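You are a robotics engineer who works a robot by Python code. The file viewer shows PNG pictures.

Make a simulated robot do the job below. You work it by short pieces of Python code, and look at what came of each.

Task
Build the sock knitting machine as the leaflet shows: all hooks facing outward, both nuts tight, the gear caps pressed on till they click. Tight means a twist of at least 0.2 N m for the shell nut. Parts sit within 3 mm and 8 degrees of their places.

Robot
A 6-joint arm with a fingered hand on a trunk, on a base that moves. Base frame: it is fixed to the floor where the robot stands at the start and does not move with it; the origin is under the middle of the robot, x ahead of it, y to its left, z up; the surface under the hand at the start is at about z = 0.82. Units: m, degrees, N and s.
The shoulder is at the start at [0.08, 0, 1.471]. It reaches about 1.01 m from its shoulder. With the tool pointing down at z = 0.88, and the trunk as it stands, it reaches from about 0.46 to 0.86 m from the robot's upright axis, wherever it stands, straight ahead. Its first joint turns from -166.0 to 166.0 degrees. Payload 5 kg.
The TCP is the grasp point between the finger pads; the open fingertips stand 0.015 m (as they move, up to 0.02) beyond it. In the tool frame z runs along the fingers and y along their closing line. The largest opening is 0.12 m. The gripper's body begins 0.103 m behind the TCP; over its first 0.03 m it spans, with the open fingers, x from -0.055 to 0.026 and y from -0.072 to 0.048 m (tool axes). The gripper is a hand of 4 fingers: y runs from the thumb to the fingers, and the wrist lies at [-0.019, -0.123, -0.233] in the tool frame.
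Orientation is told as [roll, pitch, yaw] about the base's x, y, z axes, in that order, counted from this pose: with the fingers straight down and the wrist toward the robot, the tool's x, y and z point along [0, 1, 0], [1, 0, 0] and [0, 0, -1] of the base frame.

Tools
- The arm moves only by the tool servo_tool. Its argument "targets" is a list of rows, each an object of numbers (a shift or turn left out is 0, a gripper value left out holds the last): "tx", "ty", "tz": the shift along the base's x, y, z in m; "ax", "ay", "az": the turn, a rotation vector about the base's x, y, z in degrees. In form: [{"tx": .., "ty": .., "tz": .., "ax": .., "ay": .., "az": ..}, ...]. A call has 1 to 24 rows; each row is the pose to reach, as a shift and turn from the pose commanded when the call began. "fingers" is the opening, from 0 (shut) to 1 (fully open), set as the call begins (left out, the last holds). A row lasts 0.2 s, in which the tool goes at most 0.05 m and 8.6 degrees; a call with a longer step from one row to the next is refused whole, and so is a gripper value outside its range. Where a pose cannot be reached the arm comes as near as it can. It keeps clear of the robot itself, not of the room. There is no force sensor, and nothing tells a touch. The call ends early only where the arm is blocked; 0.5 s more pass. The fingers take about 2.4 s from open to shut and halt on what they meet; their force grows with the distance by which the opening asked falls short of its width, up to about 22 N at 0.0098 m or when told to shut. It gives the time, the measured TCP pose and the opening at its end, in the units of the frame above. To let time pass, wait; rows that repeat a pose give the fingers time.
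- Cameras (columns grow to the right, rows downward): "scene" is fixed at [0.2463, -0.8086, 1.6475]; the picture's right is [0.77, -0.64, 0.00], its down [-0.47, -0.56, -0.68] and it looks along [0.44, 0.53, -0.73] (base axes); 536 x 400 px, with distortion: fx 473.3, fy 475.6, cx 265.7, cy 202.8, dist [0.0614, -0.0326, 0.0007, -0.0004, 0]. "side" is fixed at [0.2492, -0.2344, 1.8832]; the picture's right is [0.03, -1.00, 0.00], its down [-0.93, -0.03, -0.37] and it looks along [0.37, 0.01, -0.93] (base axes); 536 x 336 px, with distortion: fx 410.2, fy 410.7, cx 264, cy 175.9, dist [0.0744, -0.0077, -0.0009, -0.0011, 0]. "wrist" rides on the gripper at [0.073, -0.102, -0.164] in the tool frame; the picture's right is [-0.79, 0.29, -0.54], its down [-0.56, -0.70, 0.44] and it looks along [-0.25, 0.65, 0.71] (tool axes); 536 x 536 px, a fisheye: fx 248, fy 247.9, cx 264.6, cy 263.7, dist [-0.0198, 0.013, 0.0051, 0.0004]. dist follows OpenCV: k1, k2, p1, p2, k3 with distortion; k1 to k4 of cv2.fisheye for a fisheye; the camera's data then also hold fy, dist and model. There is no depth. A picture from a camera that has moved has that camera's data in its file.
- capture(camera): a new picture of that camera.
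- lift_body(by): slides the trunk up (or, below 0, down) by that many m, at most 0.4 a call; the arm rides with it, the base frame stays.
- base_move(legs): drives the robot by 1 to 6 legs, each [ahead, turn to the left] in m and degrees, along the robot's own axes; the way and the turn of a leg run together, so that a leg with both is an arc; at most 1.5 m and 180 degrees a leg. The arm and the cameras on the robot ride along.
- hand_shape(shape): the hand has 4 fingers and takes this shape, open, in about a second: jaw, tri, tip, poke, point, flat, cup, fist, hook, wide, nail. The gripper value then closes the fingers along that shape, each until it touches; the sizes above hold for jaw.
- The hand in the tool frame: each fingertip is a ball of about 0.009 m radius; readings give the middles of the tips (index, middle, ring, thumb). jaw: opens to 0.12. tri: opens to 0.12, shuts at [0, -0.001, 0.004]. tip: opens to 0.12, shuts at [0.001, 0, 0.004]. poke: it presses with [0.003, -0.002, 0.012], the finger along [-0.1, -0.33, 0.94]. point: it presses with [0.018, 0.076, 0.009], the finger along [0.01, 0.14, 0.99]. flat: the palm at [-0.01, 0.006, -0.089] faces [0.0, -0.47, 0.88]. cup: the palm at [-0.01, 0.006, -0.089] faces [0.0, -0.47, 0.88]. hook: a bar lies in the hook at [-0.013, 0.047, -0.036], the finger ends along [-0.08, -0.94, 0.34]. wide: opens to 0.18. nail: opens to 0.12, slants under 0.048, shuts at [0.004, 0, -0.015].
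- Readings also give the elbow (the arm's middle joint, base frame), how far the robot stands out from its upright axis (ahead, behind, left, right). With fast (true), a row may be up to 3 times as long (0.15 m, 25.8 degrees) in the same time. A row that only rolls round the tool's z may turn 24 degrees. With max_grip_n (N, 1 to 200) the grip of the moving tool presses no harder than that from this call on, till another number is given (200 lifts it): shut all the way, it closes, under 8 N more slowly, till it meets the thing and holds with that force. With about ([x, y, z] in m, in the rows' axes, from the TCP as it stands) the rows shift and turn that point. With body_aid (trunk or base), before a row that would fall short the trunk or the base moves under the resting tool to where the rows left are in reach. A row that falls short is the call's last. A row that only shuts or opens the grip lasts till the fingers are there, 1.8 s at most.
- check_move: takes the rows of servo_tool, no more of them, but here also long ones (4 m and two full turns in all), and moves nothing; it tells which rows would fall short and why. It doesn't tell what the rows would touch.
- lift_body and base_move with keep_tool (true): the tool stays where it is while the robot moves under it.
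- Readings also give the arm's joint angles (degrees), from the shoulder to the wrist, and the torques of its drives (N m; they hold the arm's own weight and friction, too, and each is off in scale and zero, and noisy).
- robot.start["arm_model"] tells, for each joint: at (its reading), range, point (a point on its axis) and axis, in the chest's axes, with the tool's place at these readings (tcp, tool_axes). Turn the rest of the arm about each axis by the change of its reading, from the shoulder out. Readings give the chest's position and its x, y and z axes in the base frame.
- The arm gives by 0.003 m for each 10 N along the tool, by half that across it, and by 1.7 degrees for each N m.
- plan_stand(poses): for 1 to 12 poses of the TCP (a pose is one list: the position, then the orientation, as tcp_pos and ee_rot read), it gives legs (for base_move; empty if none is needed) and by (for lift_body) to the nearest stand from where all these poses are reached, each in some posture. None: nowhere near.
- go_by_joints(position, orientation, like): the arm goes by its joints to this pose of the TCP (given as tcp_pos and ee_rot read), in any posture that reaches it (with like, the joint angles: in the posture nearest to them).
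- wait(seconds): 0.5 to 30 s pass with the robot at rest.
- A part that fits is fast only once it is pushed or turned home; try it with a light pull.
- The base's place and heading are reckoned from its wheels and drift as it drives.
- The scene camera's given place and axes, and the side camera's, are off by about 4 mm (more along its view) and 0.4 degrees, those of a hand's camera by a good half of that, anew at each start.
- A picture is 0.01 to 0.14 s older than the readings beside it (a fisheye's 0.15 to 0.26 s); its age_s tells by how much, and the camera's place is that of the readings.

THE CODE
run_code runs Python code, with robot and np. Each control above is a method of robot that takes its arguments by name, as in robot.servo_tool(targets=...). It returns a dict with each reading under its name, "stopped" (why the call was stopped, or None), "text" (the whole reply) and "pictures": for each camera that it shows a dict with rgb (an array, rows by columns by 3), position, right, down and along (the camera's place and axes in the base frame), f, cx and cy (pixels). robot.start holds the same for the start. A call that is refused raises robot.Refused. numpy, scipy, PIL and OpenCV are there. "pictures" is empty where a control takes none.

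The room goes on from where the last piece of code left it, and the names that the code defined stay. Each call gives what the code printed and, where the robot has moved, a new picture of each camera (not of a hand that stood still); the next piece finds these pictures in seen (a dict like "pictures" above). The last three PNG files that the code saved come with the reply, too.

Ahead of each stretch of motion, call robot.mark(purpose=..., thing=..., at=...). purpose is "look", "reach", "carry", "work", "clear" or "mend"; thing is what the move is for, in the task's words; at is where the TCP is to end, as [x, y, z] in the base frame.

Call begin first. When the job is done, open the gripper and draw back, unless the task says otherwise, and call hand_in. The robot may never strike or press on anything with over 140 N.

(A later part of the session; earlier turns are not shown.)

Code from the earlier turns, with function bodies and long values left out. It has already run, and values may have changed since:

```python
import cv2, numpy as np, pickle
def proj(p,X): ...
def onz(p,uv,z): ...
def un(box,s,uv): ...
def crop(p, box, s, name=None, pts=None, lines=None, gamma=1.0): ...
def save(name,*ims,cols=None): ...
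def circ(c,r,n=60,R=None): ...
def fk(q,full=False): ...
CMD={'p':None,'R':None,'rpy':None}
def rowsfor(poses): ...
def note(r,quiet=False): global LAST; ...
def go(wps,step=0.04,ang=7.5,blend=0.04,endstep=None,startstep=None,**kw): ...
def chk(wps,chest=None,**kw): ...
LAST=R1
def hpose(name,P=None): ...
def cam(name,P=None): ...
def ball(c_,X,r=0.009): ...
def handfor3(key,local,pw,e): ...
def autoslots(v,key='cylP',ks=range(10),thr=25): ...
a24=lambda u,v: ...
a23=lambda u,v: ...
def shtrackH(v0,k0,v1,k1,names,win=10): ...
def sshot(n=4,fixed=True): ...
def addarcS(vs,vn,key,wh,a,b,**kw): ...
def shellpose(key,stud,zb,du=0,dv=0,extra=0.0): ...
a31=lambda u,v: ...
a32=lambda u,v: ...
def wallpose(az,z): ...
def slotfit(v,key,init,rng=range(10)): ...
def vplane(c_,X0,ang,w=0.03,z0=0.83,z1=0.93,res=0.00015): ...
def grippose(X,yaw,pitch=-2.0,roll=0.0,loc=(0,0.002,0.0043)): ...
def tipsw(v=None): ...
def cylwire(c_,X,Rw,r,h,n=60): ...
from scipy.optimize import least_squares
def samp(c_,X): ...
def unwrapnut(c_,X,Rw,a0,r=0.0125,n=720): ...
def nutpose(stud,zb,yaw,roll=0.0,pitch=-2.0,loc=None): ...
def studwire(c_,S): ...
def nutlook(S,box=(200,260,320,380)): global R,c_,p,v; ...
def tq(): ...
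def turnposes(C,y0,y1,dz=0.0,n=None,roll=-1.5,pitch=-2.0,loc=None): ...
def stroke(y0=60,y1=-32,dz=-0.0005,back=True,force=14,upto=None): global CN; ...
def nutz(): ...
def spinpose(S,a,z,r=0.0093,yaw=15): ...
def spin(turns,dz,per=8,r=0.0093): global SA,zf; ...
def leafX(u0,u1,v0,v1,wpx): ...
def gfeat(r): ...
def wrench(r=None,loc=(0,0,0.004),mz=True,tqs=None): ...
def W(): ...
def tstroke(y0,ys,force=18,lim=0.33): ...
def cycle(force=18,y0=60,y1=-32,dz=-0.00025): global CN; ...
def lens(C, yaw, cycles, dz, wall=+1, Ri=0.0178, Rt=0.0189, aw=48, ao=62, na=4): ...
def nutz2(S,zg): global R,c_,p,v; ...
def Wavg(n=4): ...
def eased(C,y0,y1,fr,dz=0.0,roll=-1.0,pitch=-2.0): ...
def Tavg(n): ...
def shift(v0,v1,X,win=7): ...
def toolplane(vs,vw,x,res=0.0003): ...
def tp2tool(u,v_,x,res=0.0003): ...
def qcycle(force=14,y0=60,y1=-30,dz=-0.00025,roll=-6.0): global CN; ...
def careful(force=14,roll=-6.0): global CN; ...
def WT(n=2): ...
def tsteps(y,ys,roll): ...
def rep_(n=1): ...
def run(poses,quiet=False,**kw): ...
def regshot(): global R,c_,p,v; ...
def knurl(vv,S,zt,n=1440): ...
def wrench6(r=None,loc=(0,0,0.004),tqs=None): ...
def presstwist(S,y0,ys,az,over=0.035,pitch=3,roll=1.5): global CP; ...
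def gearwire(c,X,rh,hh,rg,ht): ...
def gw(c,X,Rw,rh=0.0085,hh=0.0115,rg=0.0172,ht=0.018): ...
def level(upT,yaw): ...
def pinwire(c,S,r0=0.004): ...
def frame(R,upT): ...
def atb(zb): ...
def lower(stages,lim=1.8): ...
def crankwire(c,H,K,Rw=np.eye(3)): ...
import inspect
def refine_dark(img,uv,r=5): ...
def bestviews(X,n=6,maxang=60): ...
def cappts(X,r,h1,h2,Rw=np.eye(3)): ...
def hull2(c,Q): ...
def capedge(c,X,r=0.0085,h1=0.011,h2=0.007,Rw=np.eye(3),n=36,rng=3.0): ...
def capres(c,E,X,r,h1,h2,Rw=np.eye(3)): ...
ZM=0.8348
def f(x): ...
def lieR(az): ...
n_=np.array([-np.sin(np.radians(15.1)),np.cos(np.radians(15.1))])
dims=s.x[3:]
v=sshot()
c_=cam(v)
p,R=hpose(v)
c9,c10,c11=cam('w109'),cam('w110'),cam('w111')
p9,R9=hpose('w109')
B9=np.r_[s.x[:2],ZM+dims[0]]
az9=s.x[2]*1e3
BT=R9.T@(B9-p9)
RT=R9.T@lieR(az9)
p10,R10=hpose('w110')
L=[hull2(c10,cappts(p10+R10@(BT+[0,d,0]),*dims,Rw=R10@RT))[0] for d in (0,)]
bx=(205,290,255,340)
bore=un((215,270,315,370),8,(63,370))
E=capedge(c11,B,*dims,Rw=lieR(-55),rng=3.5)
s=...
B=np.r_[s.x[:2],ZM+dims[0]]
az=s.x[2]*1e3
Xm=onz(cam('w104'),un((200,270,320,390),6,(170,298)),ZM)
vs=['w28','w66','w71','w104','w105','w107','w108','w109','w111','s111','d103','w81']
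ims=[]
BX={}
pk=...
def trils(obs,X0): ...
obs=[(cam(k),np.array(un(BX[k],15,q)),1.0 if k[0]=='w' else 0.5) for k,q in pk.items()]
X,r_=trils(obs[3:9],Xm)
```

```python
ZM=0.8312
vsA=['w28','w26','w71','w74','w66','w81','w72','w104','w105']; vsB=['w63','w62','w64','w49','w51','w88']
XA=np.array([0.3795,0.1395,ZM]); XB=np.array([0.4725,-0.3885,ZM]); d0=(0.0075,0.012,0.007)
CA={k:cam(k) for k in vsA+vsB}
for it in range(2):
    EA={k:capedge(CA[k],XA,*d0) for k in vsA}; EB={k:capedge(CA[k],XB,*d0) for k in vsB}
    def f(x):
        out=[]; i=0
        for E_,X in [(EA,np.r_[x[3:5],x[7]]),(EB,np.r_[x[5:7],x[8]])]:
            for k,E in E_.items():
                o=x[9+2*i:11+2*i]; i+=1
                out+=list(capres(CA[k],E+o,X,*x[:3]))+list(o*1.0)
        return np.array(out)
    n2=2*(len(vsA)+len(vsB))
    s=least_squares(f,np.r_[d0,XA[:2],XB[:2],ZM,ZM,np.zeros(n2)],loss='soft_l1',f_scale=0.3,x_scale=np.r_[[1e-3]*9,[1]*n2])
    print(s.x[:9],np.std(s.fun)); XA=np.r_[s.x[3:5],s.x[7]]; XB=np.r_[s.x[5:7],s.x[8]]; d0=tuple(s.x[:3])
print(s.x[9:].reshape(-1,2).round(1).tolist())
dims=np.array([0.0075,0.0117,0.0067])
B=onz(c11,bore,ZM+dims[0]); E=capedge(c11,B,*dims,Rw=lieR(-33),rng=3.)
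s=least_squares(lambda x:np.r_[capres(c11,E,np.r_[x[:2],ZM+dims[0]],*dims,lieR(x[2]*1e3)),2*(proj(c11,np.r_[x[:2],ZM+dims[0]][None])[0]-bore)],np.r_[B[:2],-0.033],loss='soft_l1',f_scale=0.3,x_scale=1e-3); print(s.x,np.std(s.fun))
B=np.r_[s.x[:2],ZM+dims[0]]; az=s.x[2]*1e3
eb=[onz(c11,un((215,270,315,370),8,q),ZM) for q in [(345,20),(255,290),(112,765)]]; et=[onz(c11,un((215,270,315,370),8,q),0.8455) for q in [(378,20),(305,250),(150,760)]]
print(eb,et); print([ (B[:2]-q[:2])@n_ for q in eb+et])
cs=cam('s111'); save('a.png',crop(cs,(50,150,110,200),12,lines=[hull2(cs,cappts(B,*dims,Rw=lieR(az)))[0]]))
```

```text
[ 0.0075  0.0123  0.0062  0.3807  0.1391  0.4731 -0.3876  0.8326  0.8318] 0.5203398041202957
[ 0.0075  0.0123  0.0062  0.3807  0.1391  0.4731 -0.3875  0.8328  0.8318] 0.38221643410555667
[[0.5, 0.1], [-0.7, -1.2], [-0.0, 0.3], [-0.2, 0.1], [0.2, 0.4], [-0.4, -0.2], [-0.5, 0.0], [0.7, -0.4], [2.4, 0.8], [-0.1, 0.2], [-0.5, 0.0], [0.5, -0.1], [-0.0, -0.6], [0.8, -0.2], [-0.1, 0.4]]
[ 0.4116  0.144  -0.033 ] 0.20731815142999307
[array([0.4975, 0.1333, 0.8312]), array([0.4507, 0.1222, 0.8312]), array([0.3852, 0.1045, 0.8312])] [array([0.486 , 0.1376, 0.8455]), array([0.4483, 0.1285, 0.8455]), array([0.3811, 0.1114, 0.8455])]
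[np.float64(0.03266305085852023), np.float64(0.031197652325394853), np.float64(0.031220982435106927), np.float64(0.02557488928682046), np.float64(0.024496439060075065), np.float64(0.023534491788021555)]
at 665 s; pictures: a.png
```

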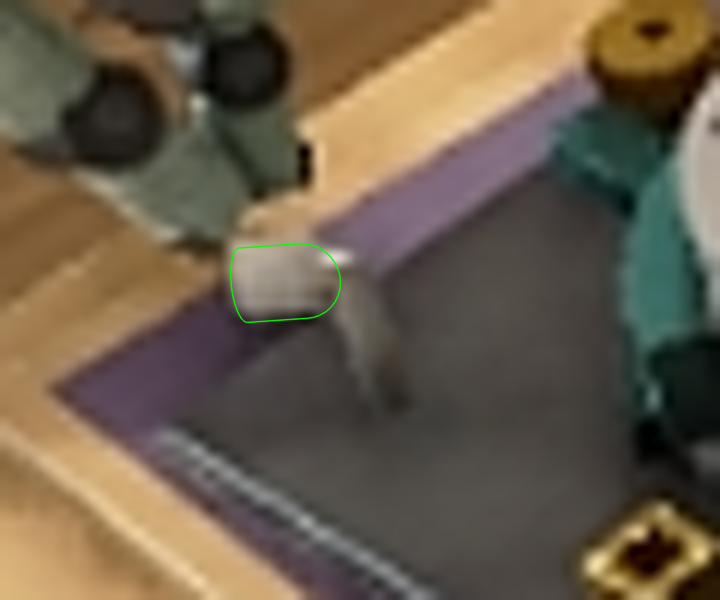

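```python
ZM=0.8318
B=onz(c11,bore,ZM+dims[0]); Cc=B+lieR(az)[:,2]*0.006; Cc[2]=ZM+0.009
GL=grippose(Cc,51,roll=16,loc=(0.001,-0.0003,0.004)); print(GL)
wp=[(GL[0]+[0,0,0.040],np.array([0,-2,33.])),(GL[0]+[0,0,0.026],GL[1])]
print(chk(wp+[GL])); print(robot.check_move(targets=rowsfor(wp+[GL]))['text'])
robot.mark(purpose='mend',thing='gear cap',at=[float(x) for x in GL[0]])
go(wp,fingers=0.175,endstep=0.006,blend=0.01)
regshot(); t=tipsw(v); print(LAST['fingertips'],W())
save('a.png',crop(c_,(200,280,310,390),7,lines=[ball(c_,x) for x in t[[0,3]]]+[hull2(c_,cappts(B,*dims,Rw=lieR(az)))[0]]))
```

```text
(array([0.4181, 0.1399, 0.8444]), array([16., -2., 51.]))
rows 10 max ik err 0.0 qmin [ -52.   -3.    0.  117.  -42. -104.   -9.] qmax [-19.   6.   0. 129.  24. -83.  28.] max dq 10.7
True
every row is in reach
fingertips at the last pose, as now bent (base frame): [[0.419, 0.147, 0.839], [0.436, 0.118, 0.899], [0.452, 0.101, 0.901], [0.411, 0.134, 0.839]]
t 667.8 stop None tcp [0.4169, 0.1395, 0.8687] [15.9, -1.6, 50.6] err mm [-1.2 -0.4 -1.7] w 0.0219 q [-19.8, -1.3, 0.0, 122.9, 23.7, -86.9, -6.7] tq [-0.05, 11.73, -0.37, 10.55, 0.64, 1.15, 0.07] chest z 1.3475
  TEXT: ["joints allow a turn about the tool's z of: [70.0, -80.0]"]
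w112 hand-tcp mm [0.3 0.2 1.4] rot [15.89 -1.46 50.65] [15.9 -1.6 50.6]
[[0.0008, 0.0199, 0.0047], [-0.0108, -0.0042, -0.0549], [-0.0329, -0.0092, -0.0662], [0.0, -0.0211, 0.0019]] [ 1.27  1.37 -4.61 -0.01]
at 668 s; pictures: scene, wrist, side, a.png
```

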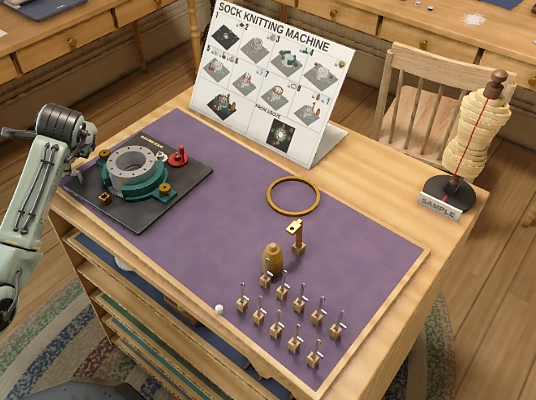

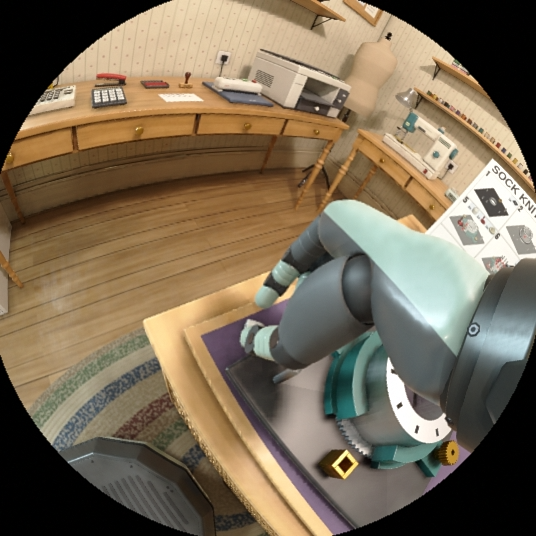

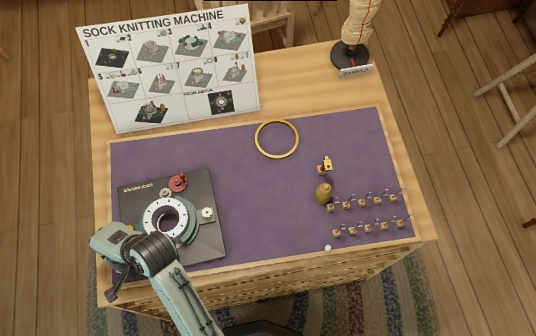

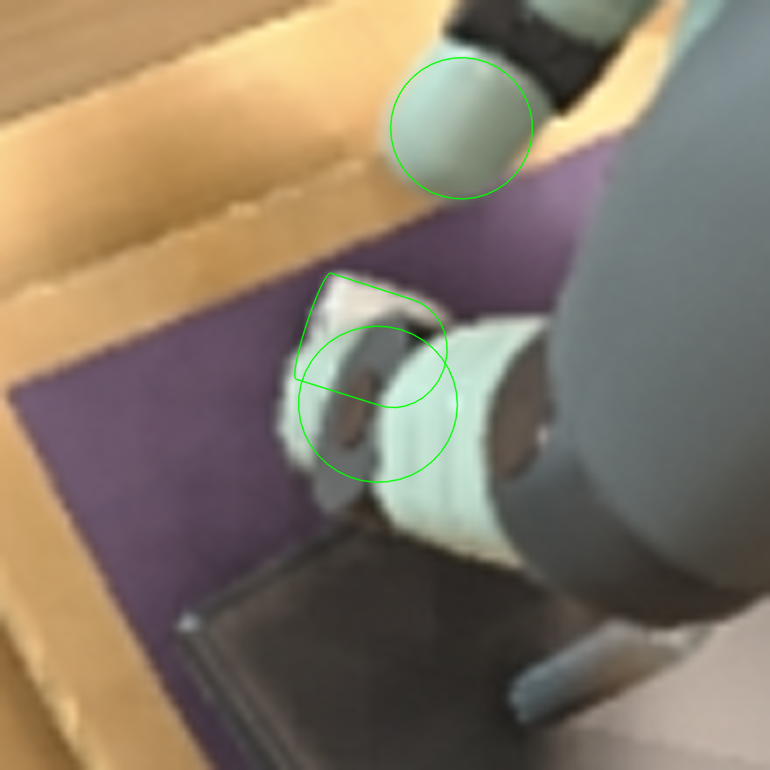

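```python
off=p-CMD['p']; print(off); tg=GL[0]-off*0.8; w00=W(); print(w00)
run([(tg+[0,0,z],GL[1]) for z in (0.018,0.011,0.007,0.005)],quiet=True); print(W(),LAST['tcp_pos'],LAST['fingertips'])
run([(tg+[0,0,z],GL[1]) for z in (0.0025,0.0005)],quiet=True); print(W(),LAST['tcp_pos'],LAST['fingertips'])
regshot(); t=tipsw(v); print(t[[0,3]],t[[0,3]].mean(0),Cc,W())
save('a.png',crop(c_,(215,275,305,365),9,lines=[ball(c_,x) for x in t[[0,3]]]+[hull2(c_,cappts(B,*dims,Rw=lieR(az)))[0]]))
```

```text
[ 0.0001 -0.0002 -0.0008]
[ 1.27  1.37 -4.61 -0.01]
[ 1.7  -2.07 -4.6   0.18] [0.4175, 0.1411, 0.8499] [[0.0008, 0.0199, 0.0047], [-0.0108, -0.0042, -0.0549], [-0.0329, -0.0092, -0.0662], [0.0011, -0.0184, 0.0036]]
[  2.28  -2.75 -10.79   0.24] [0.4175, 0.141, 0.8485] [[0.0008, 0.0199, 0.0047], [-0.0108, -0.0042, -0.0549], [-0.0329, -0.0092, -0.0662], [0.0022, -0.0189, 0.0032]]
w113 hand-tcp mm [-1.9 -0.3 -0.8] rot [15.87 -1.43 50.57] [15.9 -1.5 50.5]
[[0.4284 0.1587 0.8446]
 [0.4033 0.1279 0.8458]] [0.4158 0.1433 0.8452] [0.4164 0.141  0.8408] [  2.45  -3.42 -10.63   0.28]
at 671 s; pictures: scene, wrist, side, a.png
```

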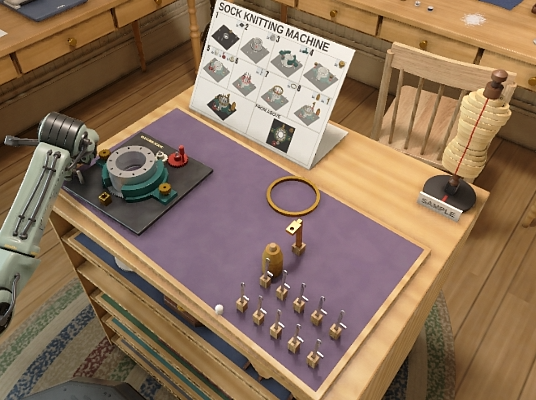

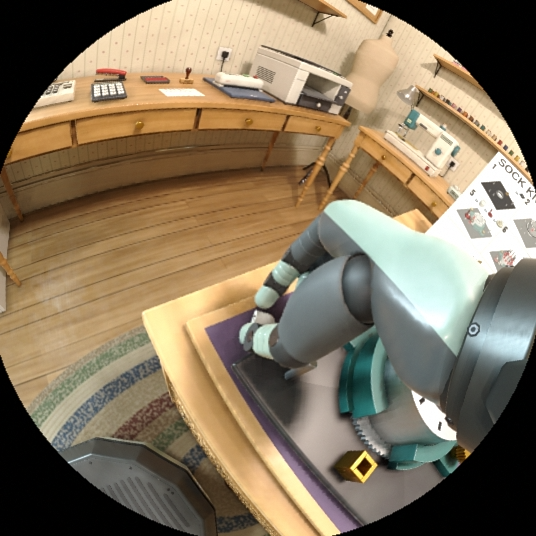

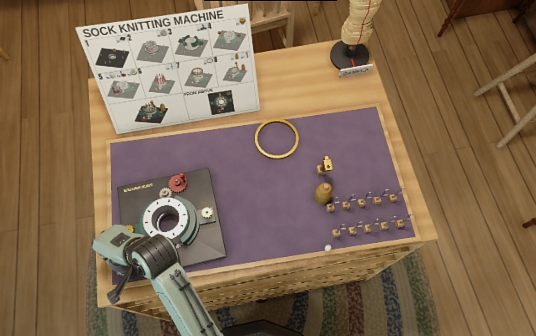

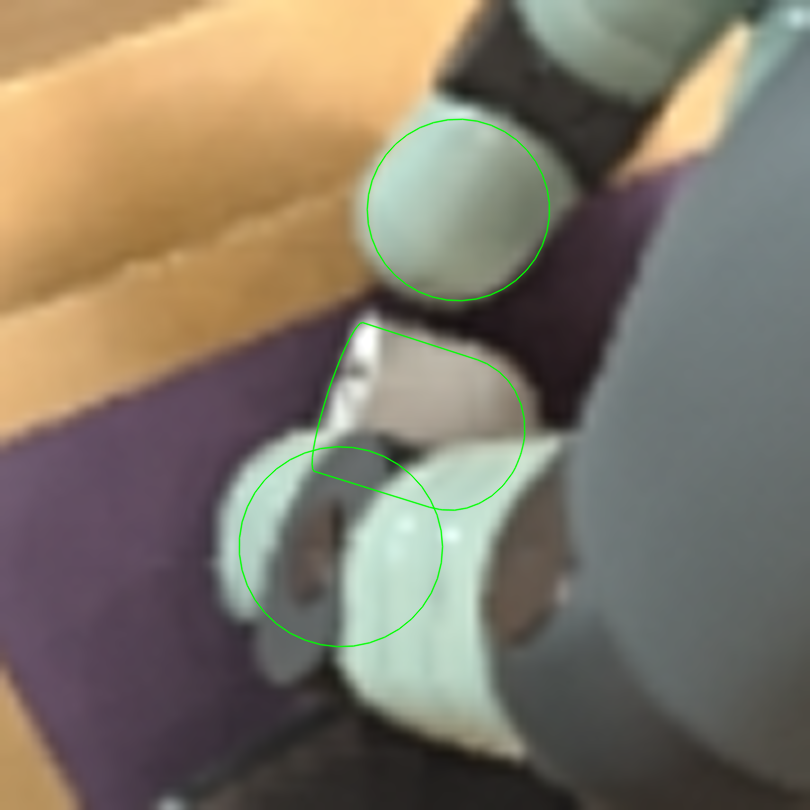

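```python
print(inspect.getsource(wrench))
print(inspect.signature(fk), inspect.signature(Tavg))
save('a.png',crop(cam('s113'),(45,130,125,200),10),crop(c_,(215,310,345,420),6))
```

```text
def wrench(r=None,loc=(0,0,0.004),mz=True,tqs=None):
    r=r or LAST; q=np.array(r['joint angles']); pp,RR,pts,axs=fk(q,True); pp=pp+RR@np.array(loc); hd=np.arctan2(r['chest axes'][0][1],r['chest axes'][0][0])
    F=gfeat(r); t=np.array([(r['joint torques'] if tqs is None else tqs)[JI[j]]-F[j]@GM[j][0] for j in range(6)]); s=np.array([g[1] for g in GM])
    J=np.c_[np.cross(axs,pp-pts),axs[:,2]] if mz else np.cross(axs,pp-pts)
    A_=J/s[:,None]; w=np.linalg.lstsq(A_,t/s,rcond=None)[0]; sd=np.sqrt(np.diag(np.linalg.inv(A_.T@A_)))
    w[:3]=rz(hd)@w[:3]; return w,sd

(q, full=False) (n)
at 671 s; pictures: a.png
```

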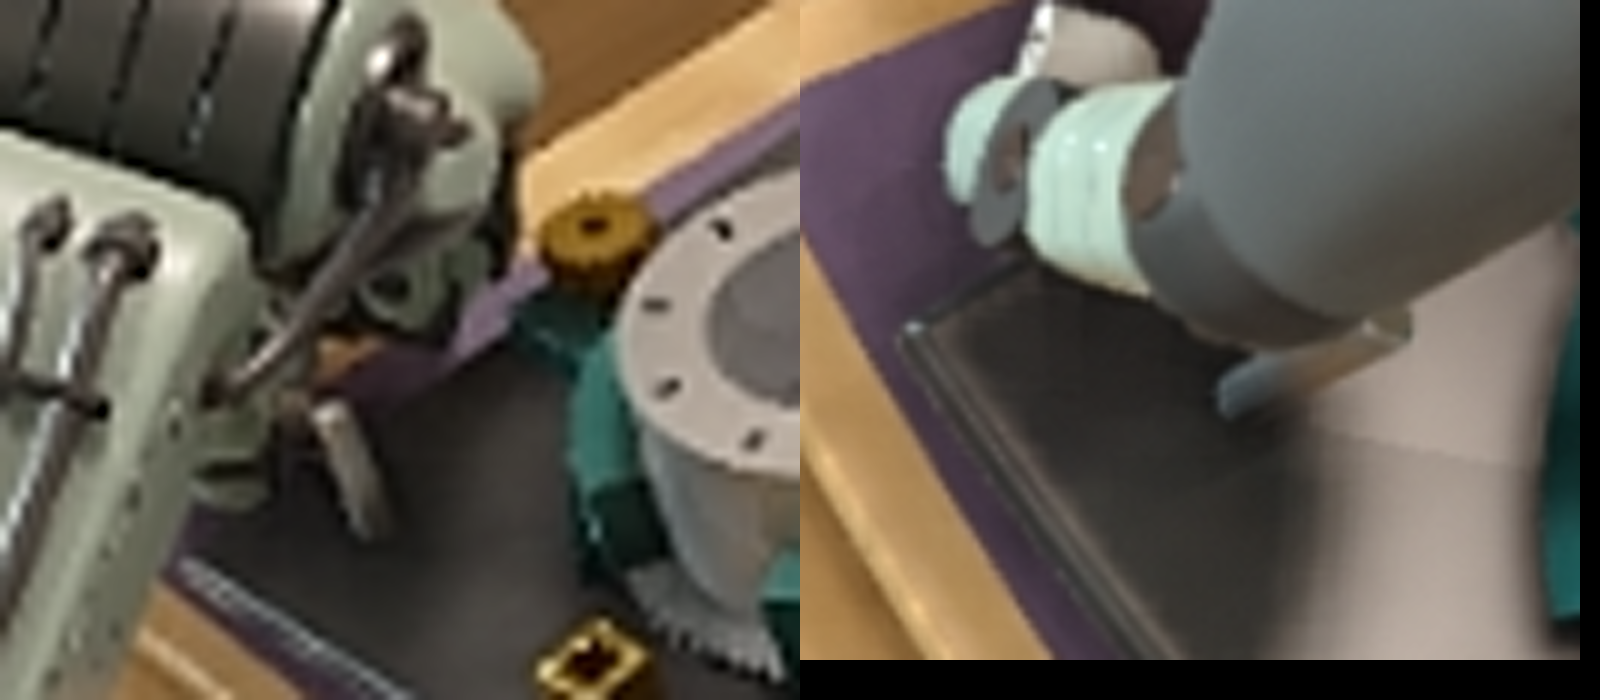

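```python
a_=lieR(az)[:,2]; d_=np.array([np.cos(np.radians(az+90)),np.sin(np.radians(az+90)),0])
mid=t[[0,3]].mean(0); mid[2]=0.8452
offc=np.array([0.0001,-0.0002,-0.0008])
def gp(X,yaw,rl):
    g=grippose(X,yaw,roll=rl,loc=(0.001,-0.0003,0.004)); return (g[0]-offc,g[1])
rows=[gp(mid+a_*0.003*min(1,k/2)+d_*0.0095*k/5,51+k*0.4,16-2*k) for k in range(1,6)]
run(rows,quiet=True); print(W(),LAST['tcp_pos'],LAST['fingertips'])
mid2=mid+a_*0.003+d_*0.0095
run([gp(np.r_[mid2[:2],z],53,6) for z in (0.843,0.8412)],quiet=True); print(W(),LAST['tcp_pos'],LAST['fingertips'])
regshot(); t=tipsw(v); print(t[[0,3]],t[[0,3]].mean(0),W())
save('a.png',crop(c_,(215,275,305,365),9,lines=[ball(c_,x) for x in t[[0,3]]]+[hull2(c_,cappts(B+d_*0.009,*dims,Rw=lieR(az)))[0]]))
```

```text
[ 1.18 -2.36  0.37  0.09] [0.4237, 0.1495, 0.8489] [[0.0008, 0.0199, 0.0047], [-0.0108, -0.0042, -0.0549], [-0.0329, -0.0092, -0.0662], [-0.0021, -0.0225, 0.003]]
[ 0.62  1.83 -7.91  0.05] [0.4255, 0.148, 0.8467] [[0.0008, 0.0199, 0.0047], [-0.0108, -0.0042, -0.0549], [-0.0329, -0.0092, -0.0662], [-0.0027, -0.021, 0.0026]]
w114 hand-tcp mm [-1.4  0.3 -0.1] rot [ 5.83 -1.39 52.53] [ 5.9 -1.5 52.6]
[[0.4372 0.1647 0.8438]
 [0.4142 0.1309 0.8432]] [0.4257 0.1478 0.8435] [-0.04  4.28 -9.76 -0.07]
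at 674 s; pictures: scene, wrist, side, a.png
```

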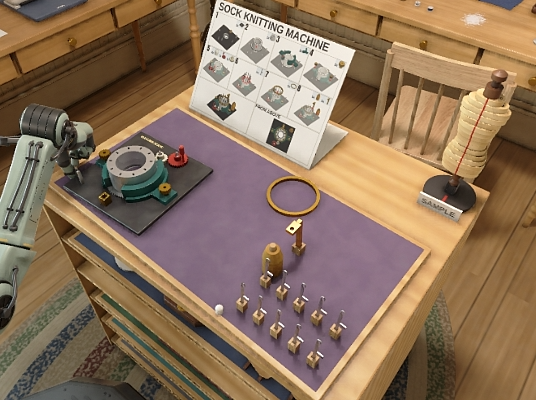

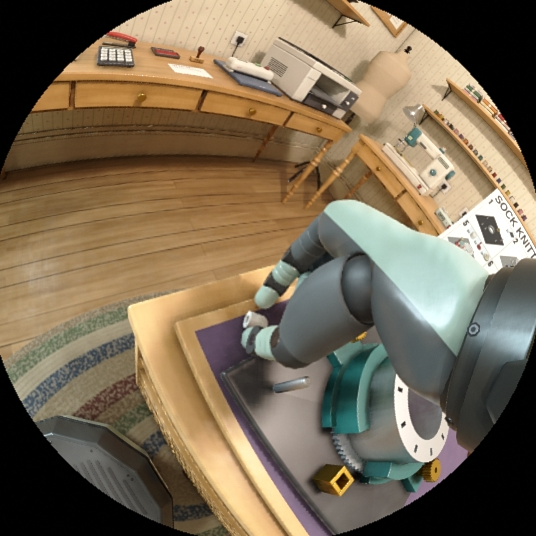

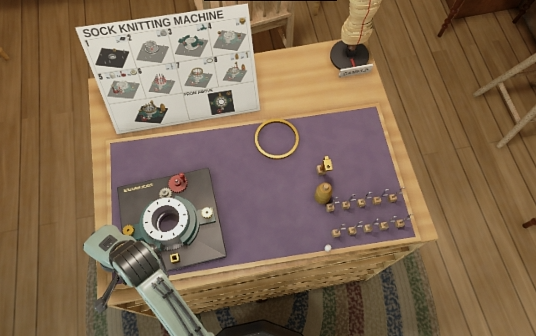

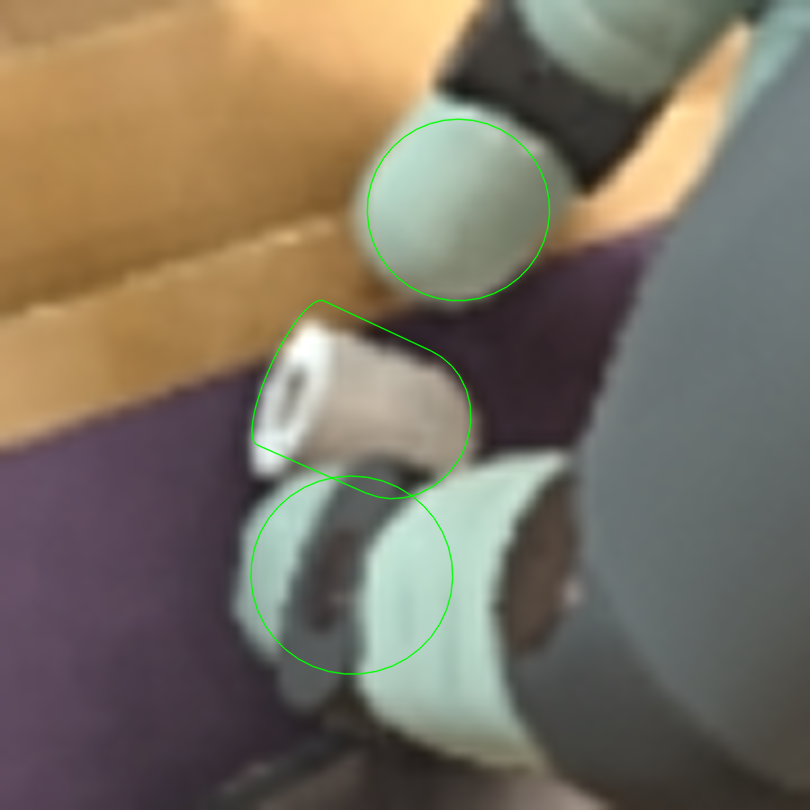

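```python
m0=np.r_[t[[0,3]].mean(0)[:2],0.8445]
m1=m0-a_*0.0045+d_*0.003
rows=[gp(m0*(1-k)+m1*k,53,6) for k in (0.3,0.65,1.0)]
run(rows,quiet=True); print(W(),LAST['tcp_pos'],LAST['fingertips'])
for z in (0.8425,0.8408):
    run([gp(np.r_[m1[:2],z],53,6)],quiet=True); print(z,W(),(np.array(LAST['tcp_pos'])-CMD['p'])*1e3,LAST['fingertips'][0],LAST['fingertips'][3])
regshot(); t=tipsw(v); print(t[[0,3]],t[[0,3]].mean(0),W())
save('a.png',crop(c_,(215,275,305,365),9,lines=[ball(c_,x) for x in t[[0,3]]]+[hull2(c_,cappts(B+d_*0.009,*dims,Rw=lieR(az)))[0]]))
```

```text
[ 0.91  0.17 -1.91  0.1 ] [0.424, 0.1521, 0.8488] [[0.0008, 0.0199, 0.0047], [-0.0108, -0.0042, -0.0549], [-0.0329, -0.0092, -0.0662], [0.001, -0.0196, 0.0033]]
0.8425 [ 1.52  1.58 -5.43  0.03] [-0.58   -0.173   1.5183] [0.0008, 0.0199, 0.0047] [0.001, -0.0196, 0.0033]
0.8408 [ 2.17  2.11 -9.63  0.02] [-0.78   -0.173   3.0183] [0.0008, 0.0199, 0.0047] [-0.0002, -0.0204, 0.0037]
w115 hand-tcp mm [ 0.  -0.1 -0.8] rot [ 5.87 -1.44 52.45] [ 6.  -1.4 52.3]
[[0.4353 0.1689 0.8435]
 [0.4117 0.1363 0.8434]] [0.4235 0.1526 0.8435] [ 1.08  0.55 -7.99 -0.01]
at 676 s; pictures: scene, wrist, side, a.png
```

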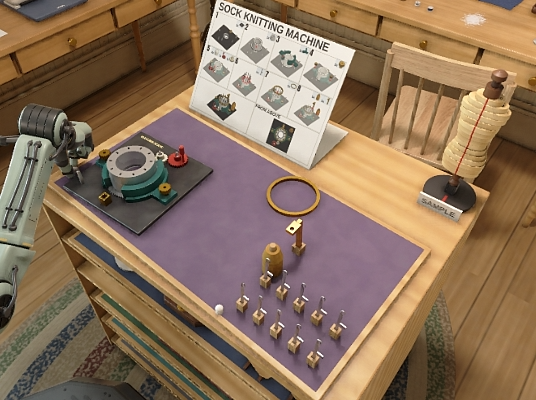

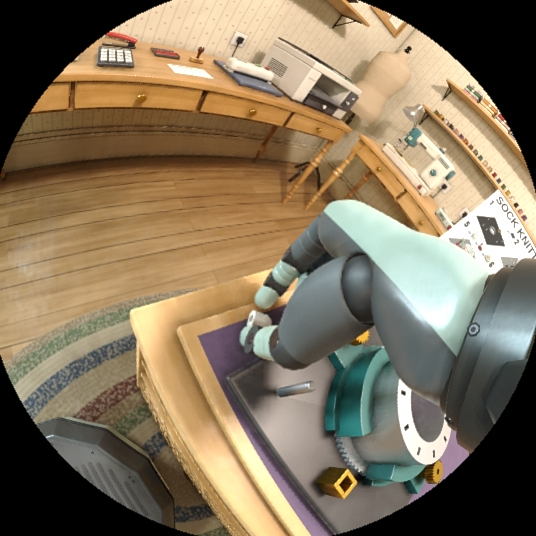

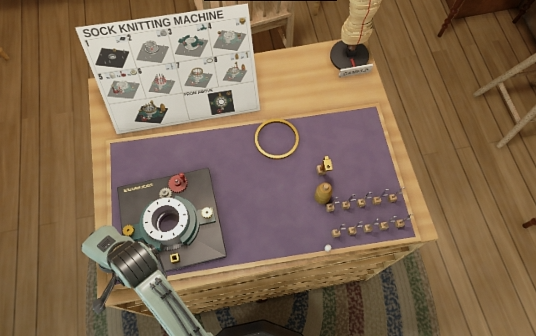

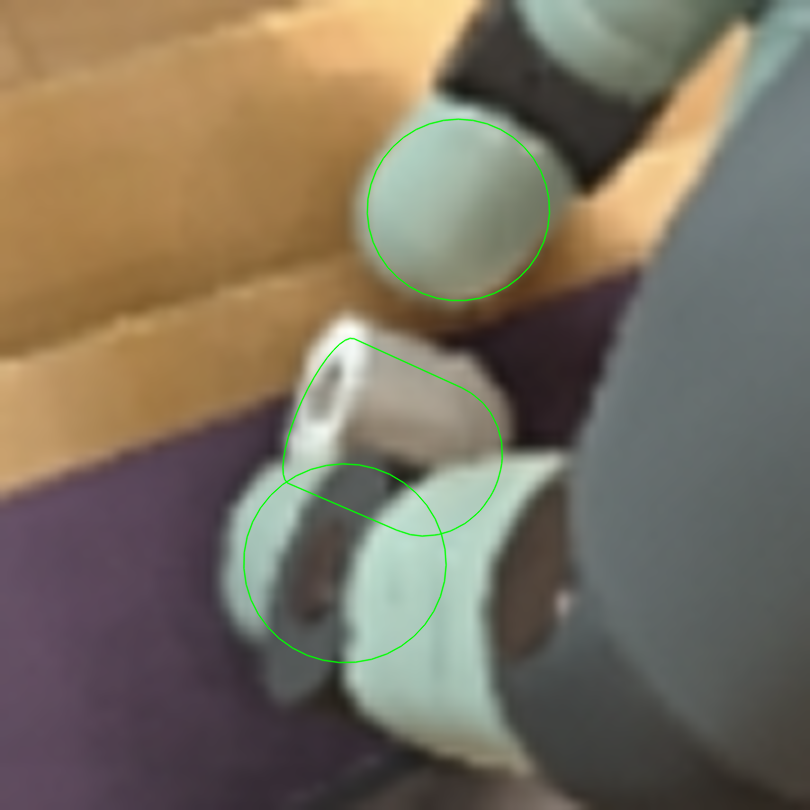

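```python
bx=(215,275,305,365)
bore=un(bx,9,(327,392)); B=onz(c_,bore,ZM+dims[0])
E=np.array([un(bx,9,q) for q in [(349,313),(385,330),(425,345),(470,352),(497,380),(514,420),(511,445),(313,355),(293,400),(285,440)]])
s=least_squares(lambda x:np.r_[capres(c_,E,np.r_[x[:2],ZM+dims[0]],*dims,lieR(x[2]*1e3)),(proj(c_,np.r_[x[:2],ZM+dims[0]][None])[0]-bore)*0.5],np.r_[B[:2],-0.033],loss='soft_l1',f_scale=0.3,x_scale=1e-3); print(s.x,s.fun.round(1))
B=np.r_[s.x[:2],ZM+dims[0]]; az=s.x[2]*1e3; RL=lieR(az)
for q in t[[0,3]]: print('s,perp',(q-B)@RL[:,2],(q-B)@RL[:,0],(q-B)[2])
print('B from plate',(B[:2]-np.array([0.381,0.1114]))@n_)
save('a.png',crop(c_,(235,300,285,350),16,pts=E,lines=[hull2(c_,cappts(B,*dims,Rw=RL))[0],proj(c_,circ(B,dims[0],R=RL))]),crop(c_,(235,300,285,350),16))
```

```text
[ 0.4174  0.1536 -0.025 ] [ 0.4 -0.3 -0.5  0.3  0.   0.6  0.6 -0.   0.5  0.8 -0.   0. ]
s,perp 0.00970609643679532 0.021488735852265073 0.004236858082711015
s,perp 0.00211746141125224 -0.018115397632581513 0.0041134507751710014
B from plate 0.03122032793652726
at 676 s; pictures: a.png
```

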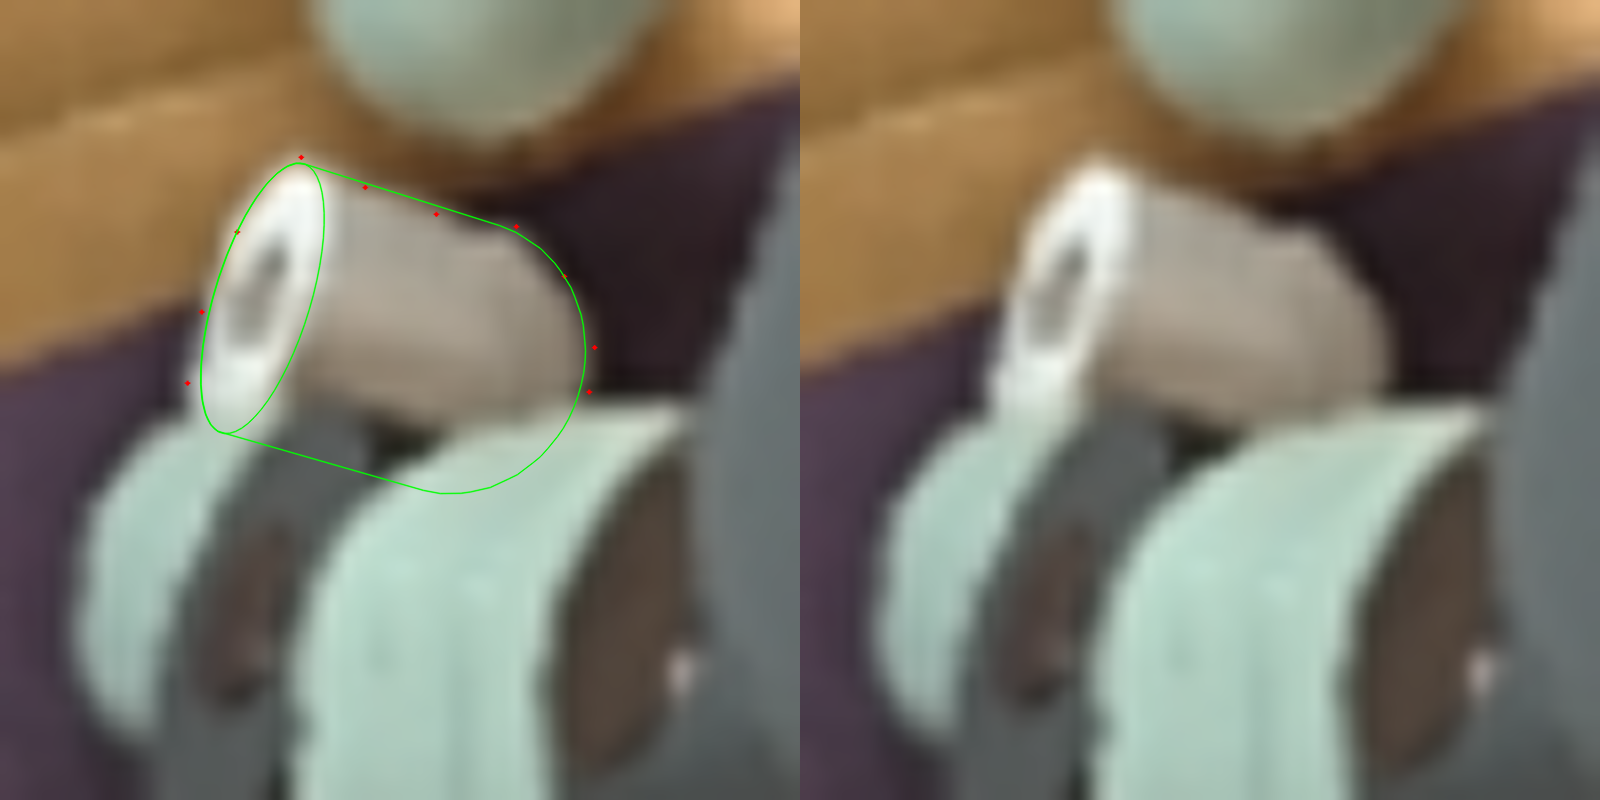

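```python
def gp(X,yaw,rl,pt=-2.0):
    g=grippose(X,yaw,pitch=pt,roll=rl,loc=(0.001,-0.0003,0.004)); return (g[0]-offc,g[1])
m2=B+RL[:,2]*0.006+RL[:,0]*0.001
run([gp(np.r_[m2[:2],0.8435],57,6,-1),gp(np.r_[m2[:2],0.8425],61,6,0)],quiet=True); print(W(),(np.array(LAST['tcp_pos'])-CMD['p'])*1e3,LAST['fingertips'][0],LAST['fingertips'][3])
v=sshot(); ca=cam(v)
run([(CMD['p'],CMD['rpy'])],fingers=0.0,max_grip_n=3)
v=sshot(); c_=cam(v); p,R=hpose(v); t=tipsw(v); print(LAST['fingertips'],LAST['grip_width'],W(),np.linalg.norm(t[0]-t[3]))
save('a.png',crop(ca,(225,285,295,355),11),crop(c_,(225,285,295,355),11,lines=[ball(c_,x) for x in t[[0,3]]]))
```

```text
[ 0.86 -0.87 -3.56  0.06] [-0.461   0.792  -0.0736] [0.0008, 0.0199, 0.0047] [-0.0002, -0.0208, 0.0045]
w116 hand-tcp mm [-1.1  0.4 -1. ] rot [ 6.03  0.15 60.59] [ 6.   0.  60.5]
t 678.5 stop None tcp [0.4239, 0.1527, 0.849] [6.1, -0.2, 60.5] err mm [-0.7  1.   1.8] w 0.0061 q [-24.4, 1.1, 0.0, 118.8, 18.5, -86.7, -16.9] tq [0.97, 10.6, -0.33, 8.68, 0.43, 0.56, -0.06] chest z 1.3469
  TEXT: ["joints allow a turn about the tool's z of: [90.0, -70.0]"]
w117 hand-tcp mm [-0.8 -1.5 -1.5] rot [ 5.91 -0.05 60.61] [ 6.1 -0.1 60.5]
[[0.0029, 0.0128, 0.0058], [-0.011, -0.0037, -0.0607], [-0.0331, -0.0081, -0.071], [-0.0002, -0.0145, 0.0037]] 0.0061 [-0.25 -0.73 -4.88  0.  ] 0.027555580197121576
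at 679 s; pictures: scene, wrist, side, a.png
```

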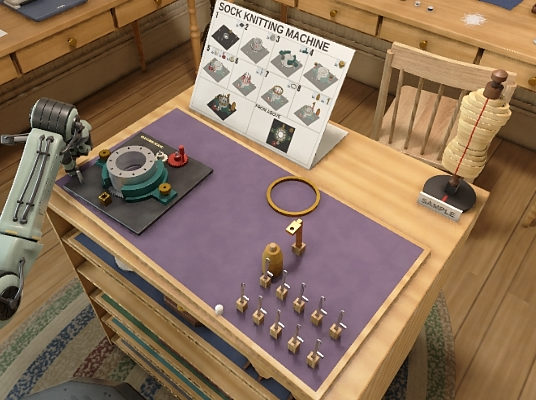

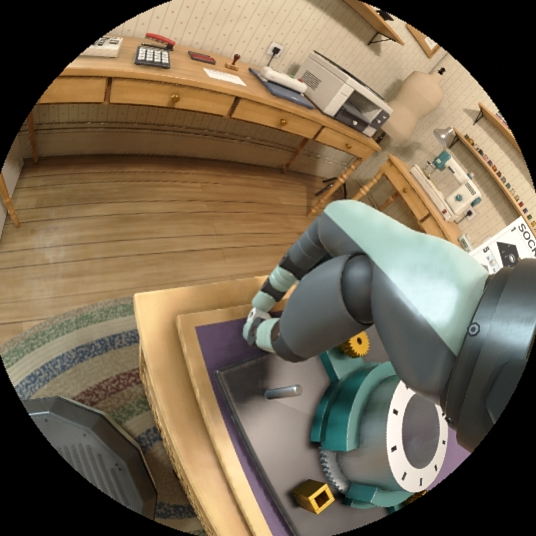

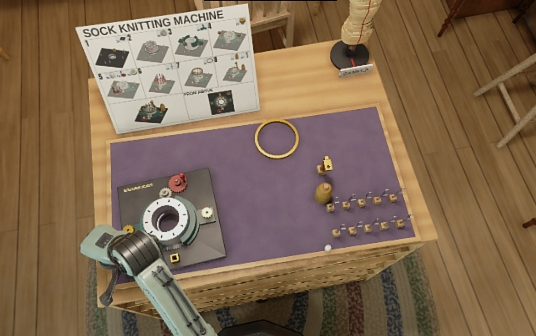

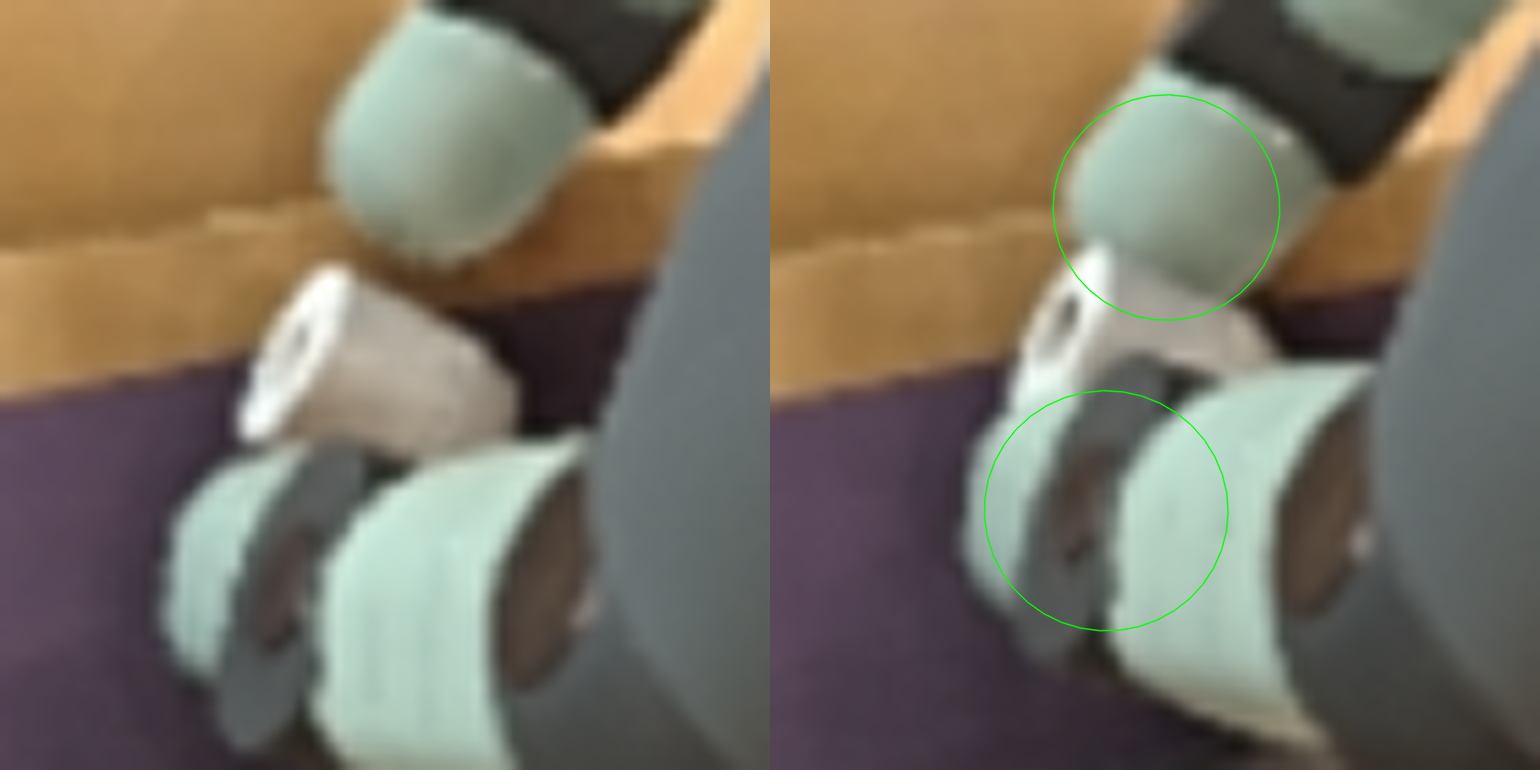

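```python
cb=c_
run([(CMD['p']+[0,0,z],CMD['rpy']) for z in (0.002,0.004,0.006)])
note(robot.wait(seconds=0.5),quiet=True)
v=sshot(); c_=cam(v); p,R=hpose(v); t=tipsw(v); print(LAST['fingertips'],LAST['grip_width'],W(),np.linalg.norm(t[0]-t[3]))
save('a.png',crop(cb,(225,285,295,355),11),crop(c_,(225,285,295,355),11))
```

```text
t 679.9 stop None tcp [0.4255, 0.1533, 0.8523] [6.0, -0.1, 60.5] err mm [ 0.9  1.6 -0.9] w 0.0054 q [-24.4, 1.5, 0.0, 119.3, 18.5, -87.7, -16.6] tq [0.26, 13.86, -0.47, 10.28, 0.56, 1.0, 0.09] chest z 1.3469
  TEXT: ["joints allow a turn about the tool's z of: [80.0, -70.0]"]
w118 hand-tcp mm [-1.5 -1.1 -1. ] rot [ 6.11  0.15 60.58] [ 5.9  0.  60.6]
[[0.0016, 0.0131, 0.0054], [-0.0111, -0.0041, -0.0616], [-0.0329, -0.007, -0.0722], [0.0006, -0.0151, 0.0041]] 0.0054 [ 0.42  0.36 -2.3   0.03] 0.028247654769909633
at 681 s; pictures: scene, wrist, side, a.png
```

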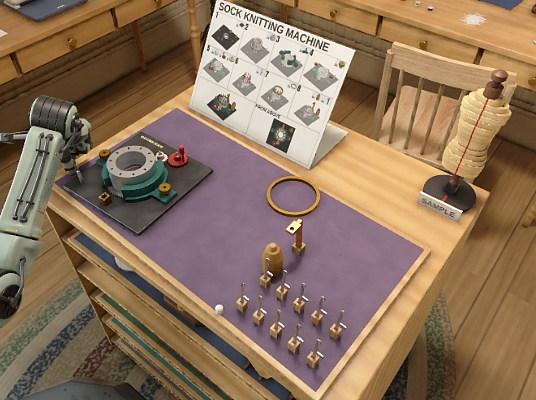

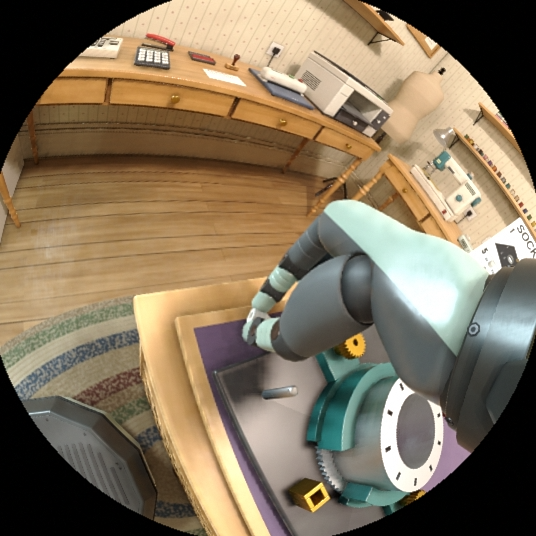

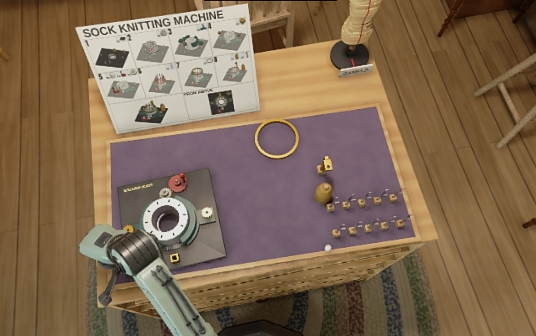

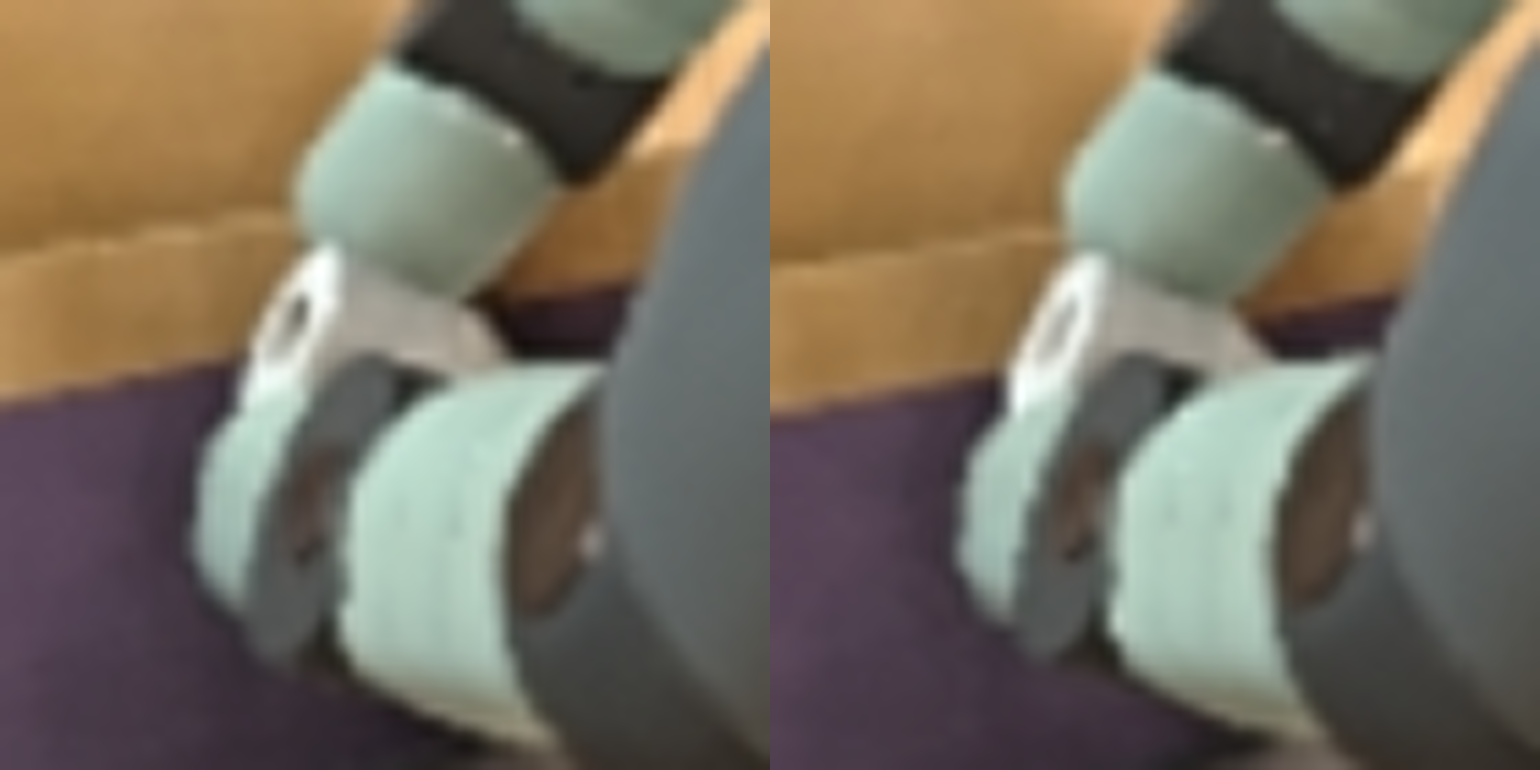

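```python
cb=c_
note(robot.wait(seconds=3),quiet=True)
v=sshot(); c_=cam(v); p,R=hpose(v); t=tipsw(v); print(LAST['fingertips'],LAST['grip_width'],np.linalg.norm(t[0]-t[3]))
save('a.png',crop(cb,(235,295,285,345),15),crop(c_,(235,295,285,345),15))
def reach(wps):
    tx=robot.check_move(targets=rowsfor(wps))['text'].split('\n')[0]; return 'ok' if 'every row' in tx else tx[:70]
for X in [(0.62,-0.20),(0.55,-0.22),(0.68,-0.18)]:
    for yaw in [30,45,60,75]:
        print(X,yaw,[reach([(np.array([0.55,-0.05,0.96]),np.array([0,0,yaw])),gp(np.r_[X,0.89],yaw,rl,0),gp(np.r_[X,0.845],yaw,rl,0)]) for rl in (-55,-62)])
```

```text
w119 hand-tcp mm [-1.5 -1.1 -1.1] rot [ 6.11  0.15 60.58] [ 5.9  0.  60.6]
[[0.0015, 0.014, 0.0066], [-0.0111, -0.0041, -0.0616], [-0.0329, -0.007, -0.0722], [-0.0004, -0.0143, 0.0038]] 0.0041 0.028501578903632672
(0.62, -0.2) 30 ['ok', 'ok']
(0.62, -0.2) 45 ['ok', 'ok']
(0.62, -0.2) 60 ['ok', 'ok']
(0.62, -0.2) 75 ['would fall short: row 1 (row 1: joint 5 at its end (1 is at the should', 'would fall short: row 1 (row 1: joint 5 at its end (1 is at the should']
(0.55, -0.22) 30 ["would fall short: row 3 (row 3: the arm would meet the robot's body; s", "would fall short: row 2, 3 (row 2: the arm would meet the robot's body"]
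(0.55, -0.22) 45 ["would fall short: row 2, 3 (row 2: the arm would meet the robot's body", "would fall short: row 2, 3 (row 2: the arm would meet the robot's body"]
(0.55, -0.22) 60 ["would fall short: row 2, 3 (row 2: the arm would meet the robot's body", "would fall short: row 2, 3 (row 2: the arm would meet the robot's body"]
(0.55, -0.22) 75 ['would fall short: row 1, 3 (row 1: joint 5 at its end (1 is at the sho', 'would fall short: row 1, 2, 3 (row 1: joint 5 at its end (1 is at the ']
(0.68, -0.18) 30 ['ok', 'ok']
(0.68, -0.18) 45 ['ok', 'ok']
(0.68, -0.18) 60 ['ok', 'ok']
(0.68, -0.18) 75 ['would fall short: row 1 (row 1: joint 5 at its end (1 is at the should', 'would fall short: row 1 (row 1: joint 5 at its end (1 is at the should']
at 684 s; pictures: scene, wrist, side, a.png
```

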